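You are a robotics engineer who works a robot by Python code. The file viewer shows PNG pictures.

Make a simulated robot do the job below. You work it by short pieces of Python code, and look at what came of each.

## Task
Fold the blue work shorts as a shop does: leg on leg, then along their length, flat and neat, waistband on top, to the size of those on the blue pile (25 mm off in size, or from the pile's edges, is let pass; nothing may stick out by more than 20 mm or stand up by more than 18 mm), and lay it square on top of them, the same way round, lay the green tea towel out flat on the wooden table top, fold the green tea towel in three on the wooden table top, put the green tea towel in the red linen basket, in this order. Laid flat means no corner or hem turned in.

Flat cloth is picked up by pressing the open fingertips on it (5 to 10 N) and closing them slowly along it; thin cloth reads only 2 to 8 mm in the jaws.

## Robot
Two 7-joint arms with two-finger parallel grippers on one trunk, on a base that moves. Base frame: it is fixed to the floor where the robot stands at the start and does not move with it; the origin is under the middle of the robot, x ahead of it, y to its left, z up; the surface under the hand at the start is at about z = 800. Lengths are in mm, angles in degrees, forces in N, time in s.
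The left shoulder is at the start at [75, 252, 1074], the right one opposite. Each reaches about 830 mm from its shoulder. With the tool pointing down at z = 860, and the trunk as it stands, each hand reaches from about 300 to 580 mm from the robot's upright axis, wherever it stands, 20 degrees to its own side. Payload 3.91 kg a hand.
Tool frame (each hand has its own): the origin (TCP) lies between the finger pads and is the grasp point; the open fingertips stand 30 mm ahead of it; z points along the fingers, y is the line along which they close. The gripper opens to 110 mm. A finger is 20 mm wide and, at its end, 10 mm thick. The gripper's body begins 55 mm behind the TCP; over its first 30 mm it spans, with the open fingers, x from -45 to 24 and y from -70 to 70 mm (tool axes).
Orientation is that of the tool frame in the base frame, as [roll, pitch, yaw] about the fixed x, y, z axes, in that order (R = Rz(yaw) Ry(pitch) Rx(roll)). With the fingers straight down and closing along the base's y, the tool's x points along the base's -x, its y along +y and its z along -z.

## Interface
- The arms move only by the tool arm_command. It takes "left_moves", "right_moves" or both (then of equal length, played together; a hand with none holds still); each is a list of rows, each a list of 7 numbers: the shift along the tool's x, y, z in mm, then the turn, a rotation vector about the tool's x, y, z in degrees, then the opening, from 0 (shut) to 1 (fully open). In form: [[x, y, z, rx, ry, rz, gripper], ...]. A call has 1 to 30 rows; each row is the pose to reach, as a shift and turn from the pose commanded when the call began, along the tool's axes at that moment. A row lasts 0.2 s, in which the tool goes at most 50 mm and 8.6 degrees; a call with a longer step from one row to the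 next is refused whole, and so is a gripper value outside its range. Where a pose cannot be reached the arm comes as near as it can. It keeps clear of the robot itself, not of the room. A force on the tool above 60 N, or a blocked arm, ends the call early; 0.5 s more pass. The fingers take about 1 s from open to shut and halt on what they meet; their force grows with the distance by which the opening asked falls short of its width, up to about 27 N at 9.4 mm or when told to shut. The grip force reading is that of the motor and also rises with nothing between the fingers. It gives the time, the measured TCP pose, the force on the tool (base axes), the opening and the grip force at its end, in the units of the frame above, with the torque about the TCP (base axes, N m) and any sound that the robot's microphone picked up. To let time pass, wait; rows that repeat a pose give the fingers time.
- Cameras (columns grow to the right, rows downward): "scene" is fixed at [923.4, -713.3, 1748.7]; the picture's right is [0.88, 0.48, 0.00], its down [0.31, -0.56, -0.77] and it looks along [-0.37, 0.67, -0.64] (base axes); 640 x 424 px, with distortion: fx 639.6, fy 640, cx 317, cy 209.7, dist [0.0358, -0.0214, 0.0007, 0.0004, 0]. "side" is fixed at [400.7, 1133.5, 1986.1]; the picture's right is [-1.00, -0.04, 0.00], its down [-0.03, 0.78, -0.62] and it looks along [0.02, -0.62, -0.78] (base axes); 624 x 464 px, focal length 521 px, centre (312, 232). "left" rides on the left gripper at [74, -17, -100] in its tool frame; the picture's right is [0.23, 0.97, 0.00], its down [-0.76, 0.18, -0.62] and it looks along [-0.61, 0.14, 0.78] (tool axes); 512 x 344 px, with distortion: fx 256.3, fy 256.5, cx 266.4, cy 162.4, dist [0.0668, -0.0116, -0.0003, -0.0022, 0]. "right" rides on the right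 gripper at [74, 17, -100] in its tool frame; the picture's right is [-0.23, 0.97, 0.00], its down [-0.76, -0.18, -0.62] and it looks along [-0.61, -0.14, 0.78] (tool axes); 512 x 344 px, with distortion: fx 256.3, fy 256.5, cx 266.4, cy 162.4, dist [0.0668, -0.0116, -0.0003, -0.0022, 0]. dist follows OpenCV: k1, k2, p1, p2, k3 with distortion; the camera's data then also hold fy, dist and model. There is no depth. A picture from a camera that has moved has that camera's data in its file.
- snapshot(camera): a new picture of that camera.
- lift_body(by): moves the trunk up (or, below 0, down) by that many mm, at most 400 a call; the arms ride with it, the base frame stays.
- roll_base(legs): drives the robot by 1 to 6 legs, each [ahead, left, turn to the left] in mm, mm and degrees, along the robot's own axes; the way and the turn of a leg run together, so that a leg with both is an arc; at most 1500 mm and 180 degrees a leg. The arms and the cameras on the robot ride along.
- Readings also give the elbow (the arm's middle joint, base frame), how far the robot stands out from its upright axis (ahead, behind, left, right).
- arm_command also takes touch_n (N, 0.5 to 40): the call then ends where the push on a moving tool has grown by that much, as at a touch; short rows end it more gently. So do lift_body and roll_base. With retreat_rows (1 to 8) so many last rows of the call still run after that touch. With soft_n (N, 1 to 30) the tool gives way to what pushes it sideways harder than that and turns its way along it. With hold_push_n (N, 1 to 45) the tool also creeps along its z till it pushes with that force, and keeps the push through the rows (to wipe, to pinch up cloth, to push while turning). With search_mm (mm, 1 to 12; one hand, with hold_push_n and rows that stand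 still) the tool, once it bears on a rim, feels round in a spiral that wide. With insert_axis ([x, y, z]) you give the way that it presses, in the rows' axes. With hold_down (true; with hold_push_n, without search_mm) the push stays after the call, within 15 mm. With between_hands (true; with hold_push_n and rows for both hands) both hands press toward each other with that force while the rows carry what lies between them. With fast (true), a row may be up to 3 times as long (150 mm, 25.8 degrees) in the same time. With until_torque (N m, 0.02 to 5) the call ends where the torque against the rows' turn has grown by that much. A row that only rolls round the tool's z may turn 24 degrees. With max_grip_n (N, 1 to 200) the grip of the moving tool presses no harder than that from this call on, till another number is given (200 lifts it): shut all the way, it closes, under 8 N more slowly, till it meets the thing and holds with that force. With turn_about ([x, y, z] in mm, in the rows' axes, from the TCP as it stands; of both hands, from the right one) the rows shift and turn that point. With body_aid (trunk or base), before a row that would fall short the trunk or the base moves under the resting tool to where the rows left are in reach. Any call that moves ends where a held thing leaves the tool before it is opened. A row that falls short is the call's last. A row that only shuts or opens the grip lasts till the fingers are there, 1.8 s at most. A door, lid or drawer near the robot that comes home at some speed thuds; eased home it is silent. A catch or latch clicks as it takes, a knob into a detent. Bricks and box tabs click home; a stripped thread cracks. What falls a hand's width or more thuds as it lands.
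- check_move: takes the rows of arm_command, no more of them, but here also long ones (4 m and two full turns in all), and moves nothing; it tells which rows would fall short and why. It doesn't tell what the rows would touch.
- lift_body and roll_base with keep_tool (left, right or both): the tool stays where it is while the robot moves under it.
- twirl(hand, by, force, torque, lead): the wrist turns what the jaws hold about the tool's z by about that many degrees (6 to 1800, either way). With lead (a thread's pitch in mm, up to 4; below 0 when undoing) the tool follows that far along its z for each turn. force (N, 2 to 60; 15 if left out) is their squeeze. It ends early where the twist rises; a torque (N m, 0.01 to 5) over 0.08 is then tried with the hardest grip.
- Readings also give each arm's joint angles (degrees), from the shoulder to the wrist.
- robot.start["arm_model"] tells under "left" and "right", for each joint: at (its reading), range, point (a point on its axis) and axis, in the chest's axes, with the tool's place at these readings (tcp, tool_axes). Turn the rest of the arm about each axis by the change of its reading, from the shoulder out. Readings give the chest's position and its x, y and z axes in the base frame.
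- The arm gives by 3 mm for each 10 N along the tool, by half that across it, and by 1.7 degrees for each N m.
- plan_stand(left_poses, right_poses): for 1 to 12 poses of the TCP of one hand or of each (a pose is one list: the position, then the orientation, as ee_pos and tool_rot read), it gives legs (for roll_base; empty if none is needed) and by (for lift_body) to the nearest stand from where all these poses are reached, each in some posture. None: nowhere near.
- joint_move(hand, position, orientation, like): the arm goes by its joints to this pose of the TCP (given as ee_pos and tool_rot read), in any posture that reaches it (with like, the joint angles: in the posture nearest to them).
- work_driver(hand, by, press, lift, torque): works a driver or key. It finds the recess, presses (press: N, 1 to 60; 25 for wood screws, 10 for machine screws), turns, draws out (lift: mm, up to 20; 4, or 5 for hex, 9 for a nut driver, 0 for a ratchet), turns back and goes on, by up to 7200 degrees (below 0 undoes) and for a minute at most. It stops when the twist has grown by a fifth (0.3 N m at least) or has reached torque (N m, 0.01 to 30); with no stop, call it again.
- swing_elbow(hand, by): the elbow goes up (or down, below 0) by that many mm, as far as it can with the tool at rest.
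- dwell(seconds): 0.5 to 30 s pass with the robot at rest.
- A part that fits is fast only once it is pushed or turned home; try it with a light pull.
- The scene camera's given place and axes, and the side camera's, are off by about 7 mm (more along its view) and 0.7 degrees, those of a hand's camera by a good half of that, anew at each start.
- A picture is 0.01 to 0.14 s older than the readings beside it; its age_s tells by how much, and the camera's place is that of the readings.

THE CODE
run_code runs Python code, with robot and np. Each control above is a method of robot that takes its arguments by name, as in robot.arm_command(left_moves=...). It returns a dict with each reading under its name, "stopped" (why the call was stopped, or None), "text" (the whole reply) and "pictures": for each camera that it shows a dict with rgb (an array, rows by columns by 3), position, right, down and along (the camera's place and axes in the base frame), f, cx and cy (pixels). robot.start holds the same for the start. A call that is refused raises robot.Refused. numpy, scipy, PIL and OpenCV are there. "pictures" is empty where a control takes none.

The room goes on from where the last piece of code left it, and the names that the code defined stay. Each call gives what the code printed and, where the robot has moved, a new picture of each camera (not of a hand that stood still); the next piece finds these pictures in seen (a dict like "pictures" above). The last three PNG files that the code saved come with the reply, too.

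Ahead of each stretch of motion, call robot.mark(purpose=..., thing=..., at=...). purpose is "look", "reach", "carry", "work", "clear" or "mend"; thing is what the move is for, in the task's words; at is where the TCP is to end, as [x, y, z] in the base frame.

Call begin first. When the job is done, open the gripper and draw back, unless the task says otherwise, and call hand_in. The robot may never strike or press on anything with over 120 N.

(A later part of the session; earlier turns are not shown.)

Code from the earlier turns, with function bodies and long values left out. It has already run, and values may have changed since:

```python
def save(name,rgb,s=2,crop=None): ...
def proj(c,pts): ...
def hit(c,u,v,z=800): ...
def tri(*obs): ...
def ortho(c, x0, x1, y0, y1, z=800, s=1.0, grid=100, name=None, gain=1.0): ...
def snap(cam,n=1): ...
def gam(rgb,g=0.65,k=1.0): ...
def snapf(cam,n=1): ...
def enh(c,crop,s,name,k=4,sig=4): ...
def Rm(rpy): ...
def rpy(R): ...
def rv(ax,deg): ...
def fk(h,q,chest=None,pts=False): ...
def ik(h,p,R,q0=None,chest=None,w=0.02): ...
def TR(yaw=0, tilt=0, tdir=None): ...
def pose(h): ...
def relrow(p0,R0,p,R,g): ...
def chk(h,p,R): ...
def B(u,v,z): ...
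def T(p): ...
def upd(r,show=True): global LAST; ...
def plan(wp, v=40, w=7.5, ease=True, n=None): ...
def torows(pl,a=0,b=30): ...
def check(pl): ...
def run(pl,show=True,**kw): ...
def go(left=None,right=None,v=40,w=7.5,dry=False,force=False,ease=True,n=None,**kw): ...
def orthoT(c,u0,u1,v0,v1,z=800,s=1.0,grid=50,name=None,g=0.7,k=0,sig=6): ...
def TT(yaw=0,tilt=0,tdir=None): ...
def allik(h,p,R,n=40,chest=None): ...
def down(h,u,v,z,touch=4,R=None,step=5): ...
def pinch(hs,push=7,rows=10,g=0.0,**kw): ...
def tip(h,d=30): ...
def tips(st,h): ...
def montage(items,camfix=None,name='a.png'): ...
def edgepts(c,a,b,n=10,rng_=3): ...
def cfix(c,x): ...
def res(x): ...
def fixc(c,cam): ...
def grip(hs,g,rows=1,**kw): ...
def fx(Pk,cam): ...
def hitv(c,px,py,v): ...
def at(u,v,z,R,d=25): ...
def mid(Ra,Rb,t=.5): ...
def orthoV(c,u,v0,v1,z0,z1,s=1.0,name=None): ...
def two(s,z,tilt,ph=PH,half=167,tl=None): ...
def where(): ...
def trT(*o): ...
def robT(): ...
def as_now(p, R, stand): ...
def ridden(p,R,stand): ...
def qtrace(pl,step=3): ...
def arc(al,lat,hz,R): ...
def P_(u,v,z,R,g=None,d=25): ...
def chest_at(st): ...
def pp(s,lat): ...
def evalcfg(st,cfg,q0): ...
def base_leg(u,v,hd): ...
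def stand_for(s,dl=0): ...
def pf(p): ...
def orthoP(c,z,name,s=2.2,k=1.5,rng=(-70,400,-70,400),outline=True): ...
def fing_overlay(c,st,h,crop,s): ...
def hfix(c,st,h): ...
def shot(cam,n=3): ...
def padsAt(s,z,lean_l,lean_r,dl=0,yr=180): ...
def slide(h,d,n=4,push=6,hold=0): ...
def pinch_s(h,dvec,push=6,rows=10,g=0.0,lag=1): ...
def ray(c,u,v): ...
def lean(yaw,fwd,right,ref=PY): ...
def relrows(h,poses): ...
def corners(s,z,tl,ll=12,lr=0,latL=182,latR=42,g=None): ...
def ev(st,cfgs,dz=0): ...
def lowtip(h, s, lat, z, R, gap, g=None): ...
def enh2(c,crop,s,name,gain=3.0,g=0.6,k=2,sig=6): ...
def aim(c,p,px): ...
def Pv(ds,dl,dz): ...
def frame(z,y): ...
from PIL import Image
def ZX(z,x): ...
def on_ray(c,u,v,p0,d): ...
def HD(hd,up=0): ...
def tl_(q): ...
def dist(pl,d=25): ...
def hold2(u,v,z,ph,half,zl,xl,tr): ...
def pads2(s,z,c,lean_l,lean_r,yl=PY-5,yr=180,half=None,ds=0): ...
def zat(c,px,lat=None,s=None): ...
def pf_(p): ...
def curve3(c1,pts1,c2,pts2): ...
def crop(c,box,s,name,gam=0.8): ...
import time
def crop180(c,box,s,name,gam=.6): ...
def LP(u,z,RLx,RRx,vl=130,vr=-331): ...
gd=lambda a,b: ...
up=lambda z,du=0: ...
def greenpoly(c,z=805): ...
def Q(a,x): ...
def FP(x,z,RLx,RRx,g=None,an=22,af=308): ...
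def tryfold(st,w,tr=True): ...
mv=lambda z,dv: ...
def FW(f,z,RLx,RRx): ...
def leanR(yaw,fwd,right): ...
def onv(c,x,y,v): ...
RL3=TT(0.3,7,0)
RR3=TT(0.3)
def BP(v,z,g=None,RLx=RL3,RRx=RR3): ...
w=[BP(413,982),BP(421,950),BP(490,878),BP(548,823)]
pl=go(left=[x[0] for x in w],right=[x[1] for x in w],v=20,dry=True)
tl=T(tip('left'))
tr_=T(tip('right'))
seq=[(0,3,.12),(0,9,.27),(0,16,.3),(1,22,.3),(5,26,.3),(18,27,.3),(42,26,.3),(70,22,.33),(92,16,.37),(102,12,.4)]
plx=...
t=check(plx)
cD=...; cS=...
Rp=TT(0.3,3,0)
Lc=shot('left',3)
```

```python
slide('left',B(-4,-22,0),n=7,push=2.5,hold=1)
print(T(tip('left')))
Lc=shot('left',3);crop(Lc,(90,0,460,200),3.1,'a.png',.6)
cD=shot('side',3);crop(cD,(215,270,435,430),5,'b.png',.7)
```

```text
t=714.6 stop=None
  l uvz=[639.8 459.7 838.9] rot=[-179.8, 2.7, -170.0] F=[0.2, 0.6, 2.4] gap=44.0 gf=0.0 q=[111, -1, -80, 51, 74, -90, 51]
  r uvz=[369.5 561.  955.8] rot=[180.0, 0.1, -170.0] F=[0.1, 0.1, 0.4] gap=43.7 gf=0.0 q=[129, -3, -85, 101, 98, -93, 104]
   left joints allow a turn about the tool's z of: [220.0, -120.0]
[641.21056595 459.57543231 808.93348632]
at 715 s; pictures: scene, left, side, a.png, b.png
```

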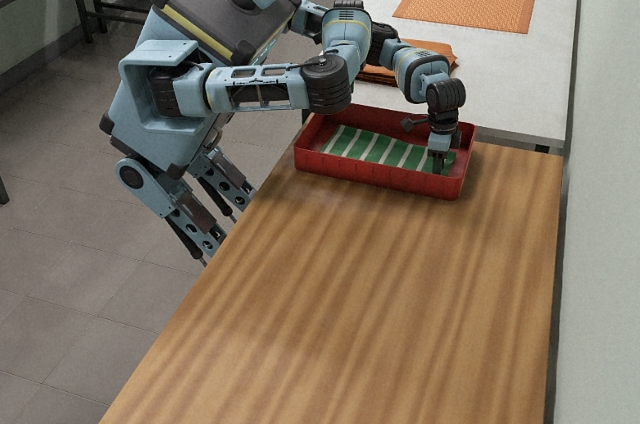

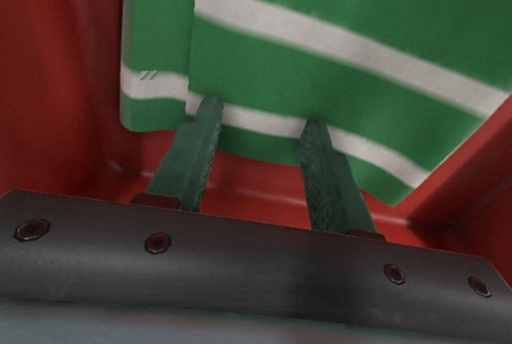

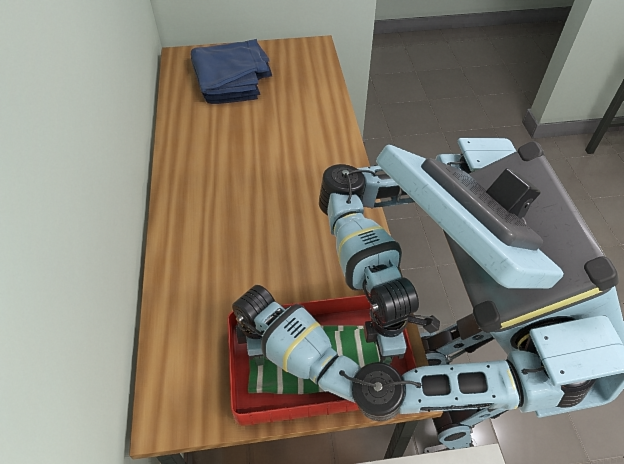

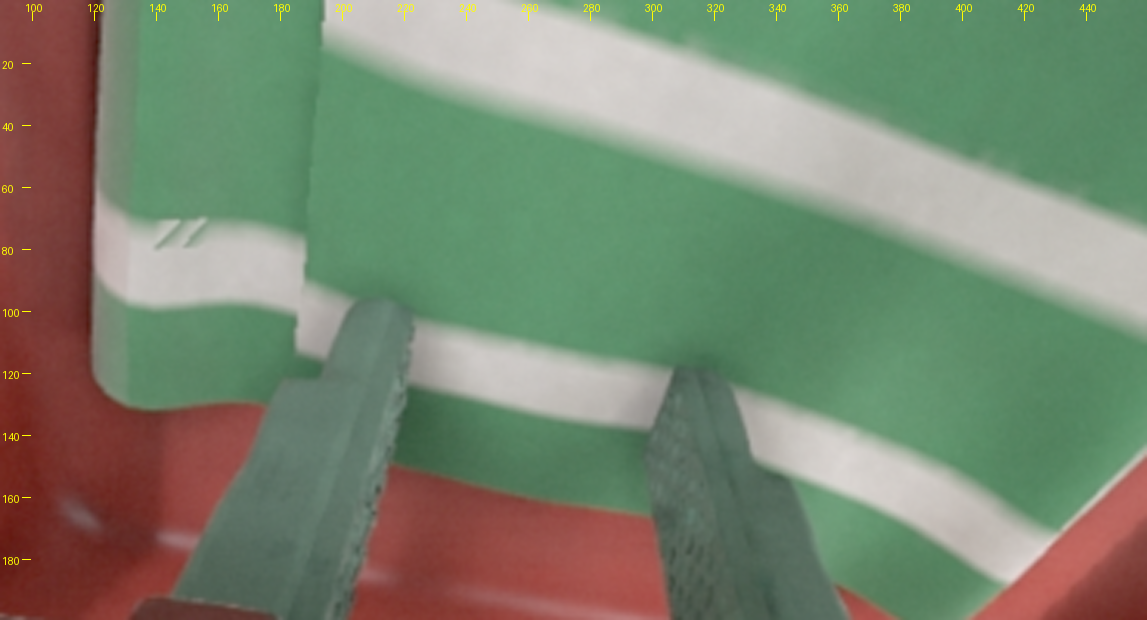

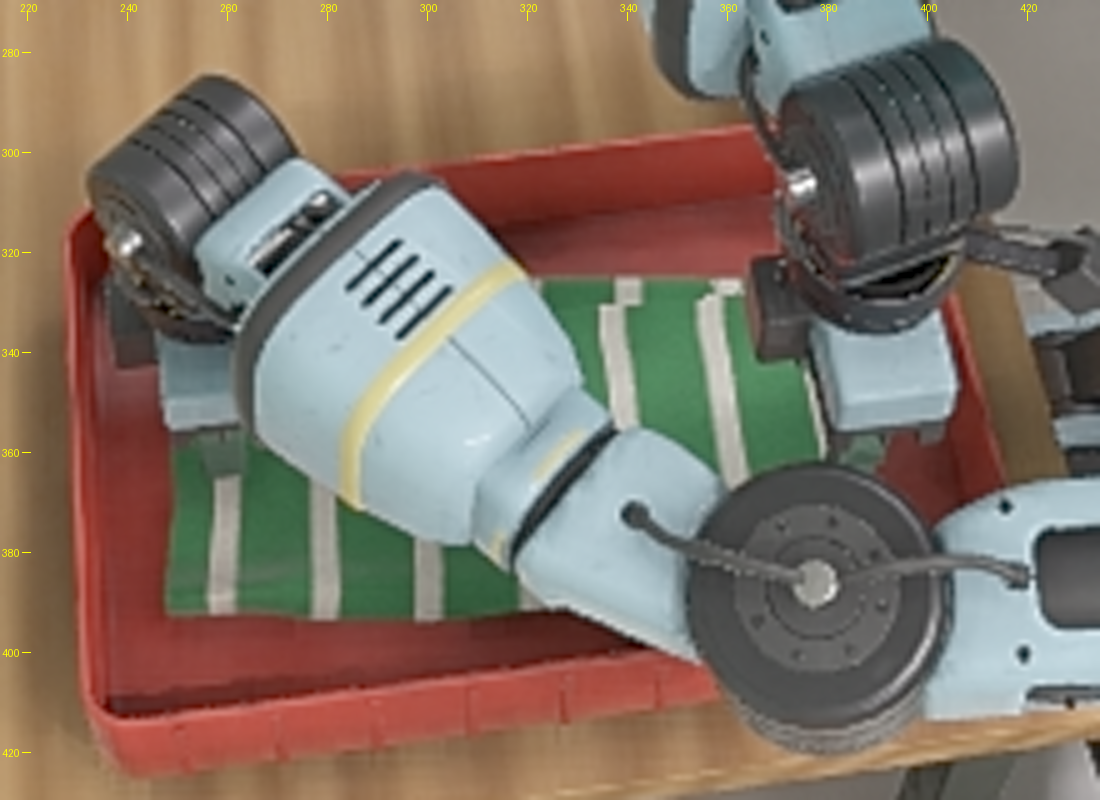

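```python
tl=T(tip('left'));tr_=T(tip('right'))
robot.mark(purpose='clear',thing='green tea towel',at=at(300,560,1000,Rp,30).tolist())
Lw=[P_(tl[0],tl[1]+2,850,Rp,0.4,d=30),P_(625,500,925,Rp,0.6,d=30),P_(570,570,1000,TT(0,5,0),0.9,d=30)]
Rw=[P_(tr_[0],tr_[1]-8,935,RR3,0.45,d=30),P_(374,510,965,RR3,0.65,d=30),P_(385,400,1000,RR3,0.9,d=30)]
pl=go(left=Lw,right=Rw,v=30,dry=True);qtrace(pl,100)
go(left=Lw,right=Rw,v=30)
upd(robot.roll_base(legs=[[-300,0,0]]));where()
cS=shot('scene',6);cD=shot('side',8)
crop(cD,(215,280,435,435),5,'a.png',.7);orthoT(cD,270,730,350,660,z=818,s=2.4,grid=20,name='b.png');crop(cD,(175,25,290,115),10,'c.png',.5)
```

```text
rows 10 CHECK: every row is in reach
l 0 [112.  -1. -80.  52.  74. -91.  51.] 0.0 0.0 elb [ 415.  681. 1032.]
l 9 [ 124.   22.  -69.   87.   87. -110.   63.] 0.0 0.0 elb [ 402.  815. 1104.]
r 0 [129.  -3. -85. 101.  98. -93. 104.] 0.0 0.0 elb [ 418.  256. 1126.]
r 9 [ 133.   24.  -75.  119.  109. -102.   98.] 0.0 0.0 elb [ 399.  100. 1149.]
t=717.8 stop=None
  l uvz=[ 567.5  568.9 1028.9] rot=[179.9, 5.2, -170.4] F=[0.2, 0.2, 0.0] gap=100.1 gf=0.1 q=[132, 24, -81, 87, 94, -101, 63]
  r uvz=[ 384.8  399.8 1030. ] rot=[180.0, 0.1, -170.0] F=[0.7, 0.4, 0.6] gap=97.3 gf=0.1 q=[134, 25, -77, 119, 110, -100, 97]
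   left joints allow a turn about the tool's z of: [230.0, -110.0] | right joints allow a turn about the tool's z of: [90.0, -270.0]
t=720.2 stop=None
  l uvz=[ 263.   565.4 1028.8] rot=[179.9, 5.2, -170.4] F=[-0.3, -0.1, -0.1] gap=100.1 gf=0.1 q=[132, 24, -81, 87, 94, -101, 63]
  r uvz=[  80.6  396.5 1030.3] rot=[180.0, 0.2, -170.1] F=[0.6, 0.3, 1.3] gap=97.3 gf=0.0 q=[134, 25, -77, 119, 110, -100, 97]
robot uv [-292.  455.] hd 0.4 chest [-234.  457. 1090.] elbows [  91.  820. 1141.] [  91.   94. 1157.] [-343.0, 171.0]
at 720 s; pictures: scene, right, left, side, a.png, b.png, c.png
```

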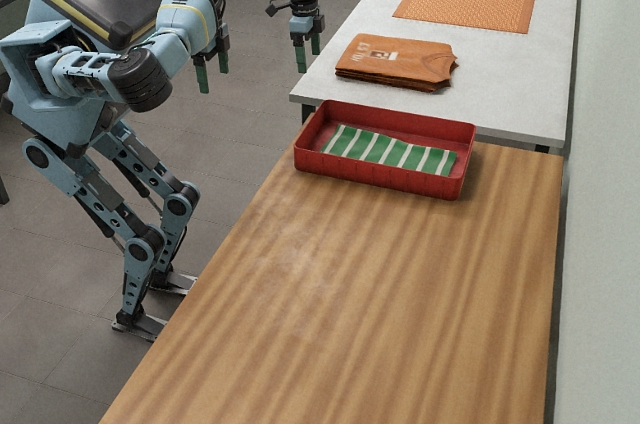

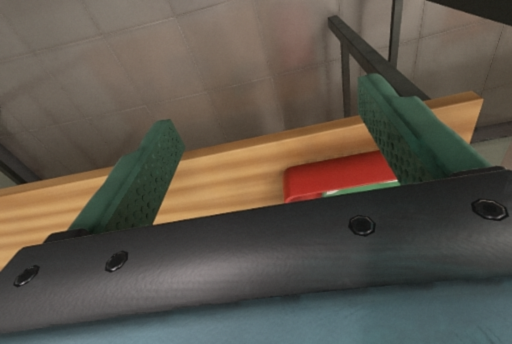

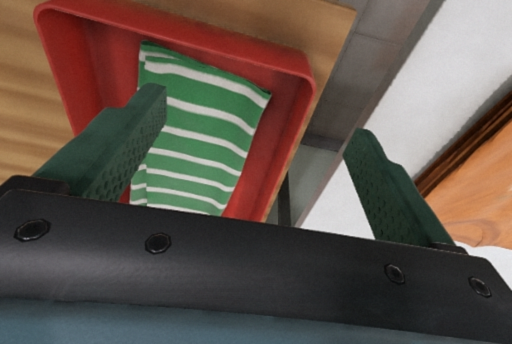

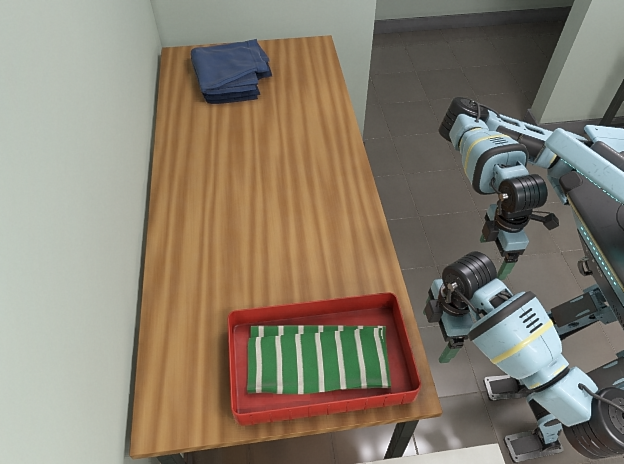

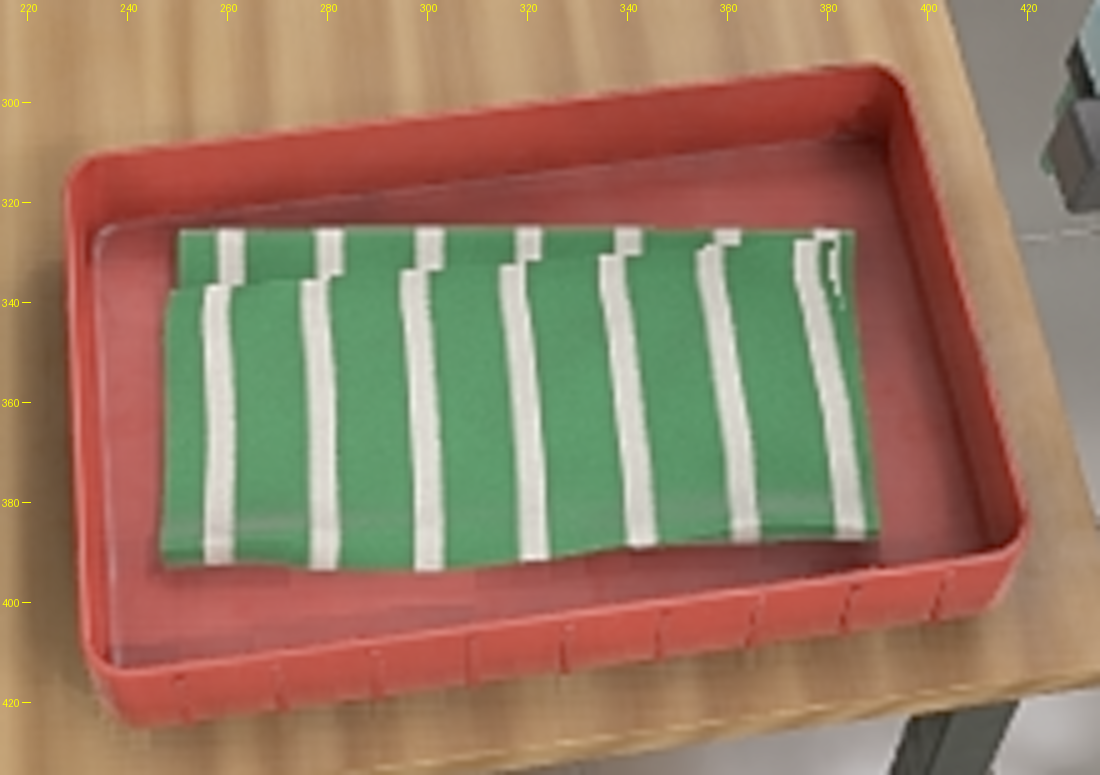

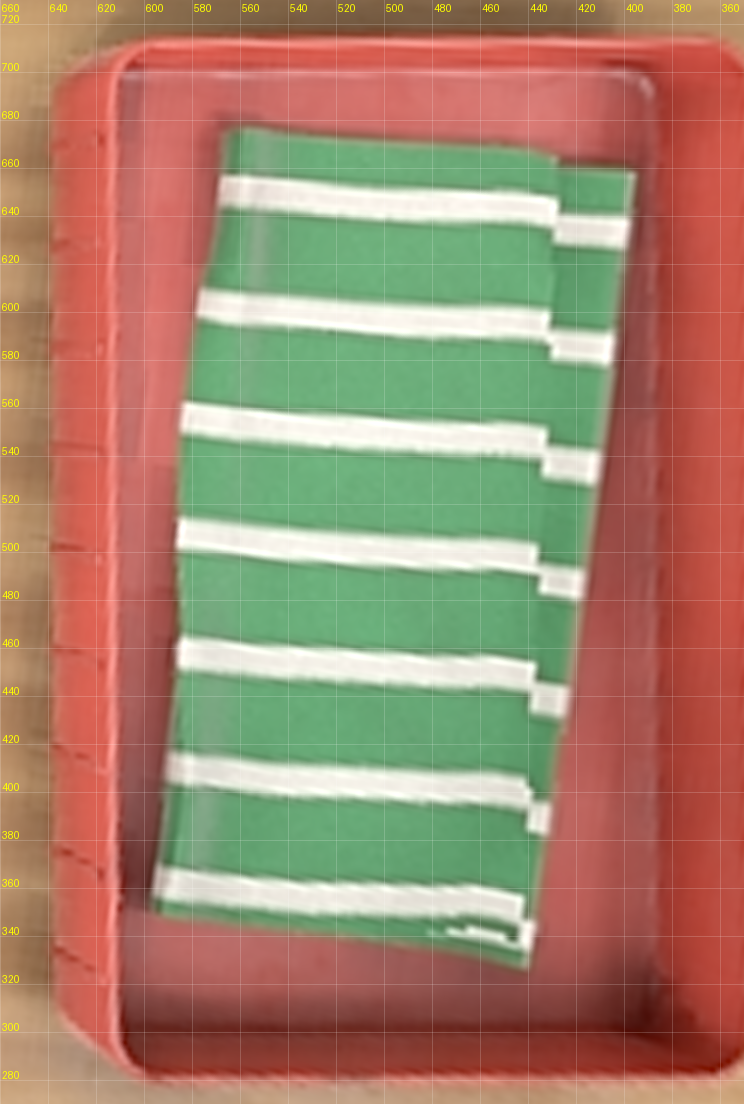

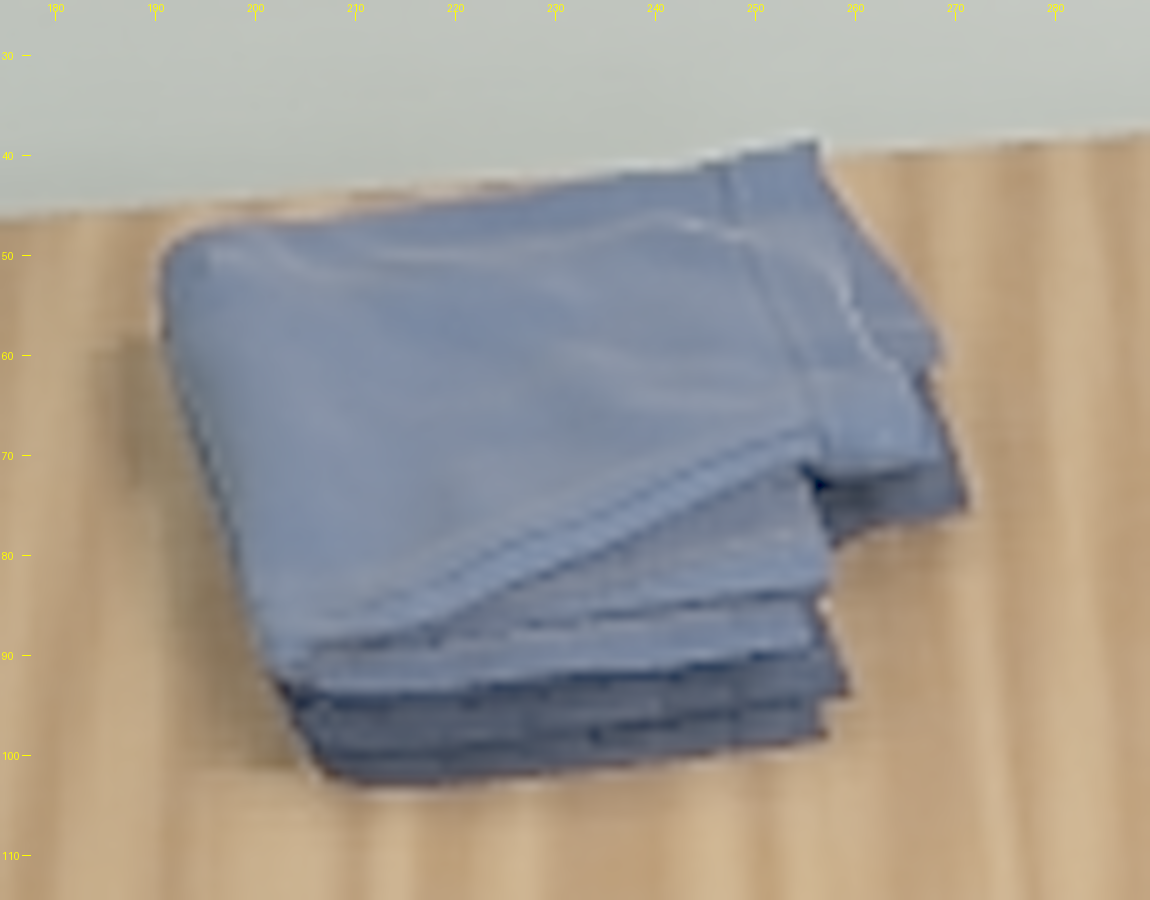

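Request:
hand_in()

```text
Handed in.
```

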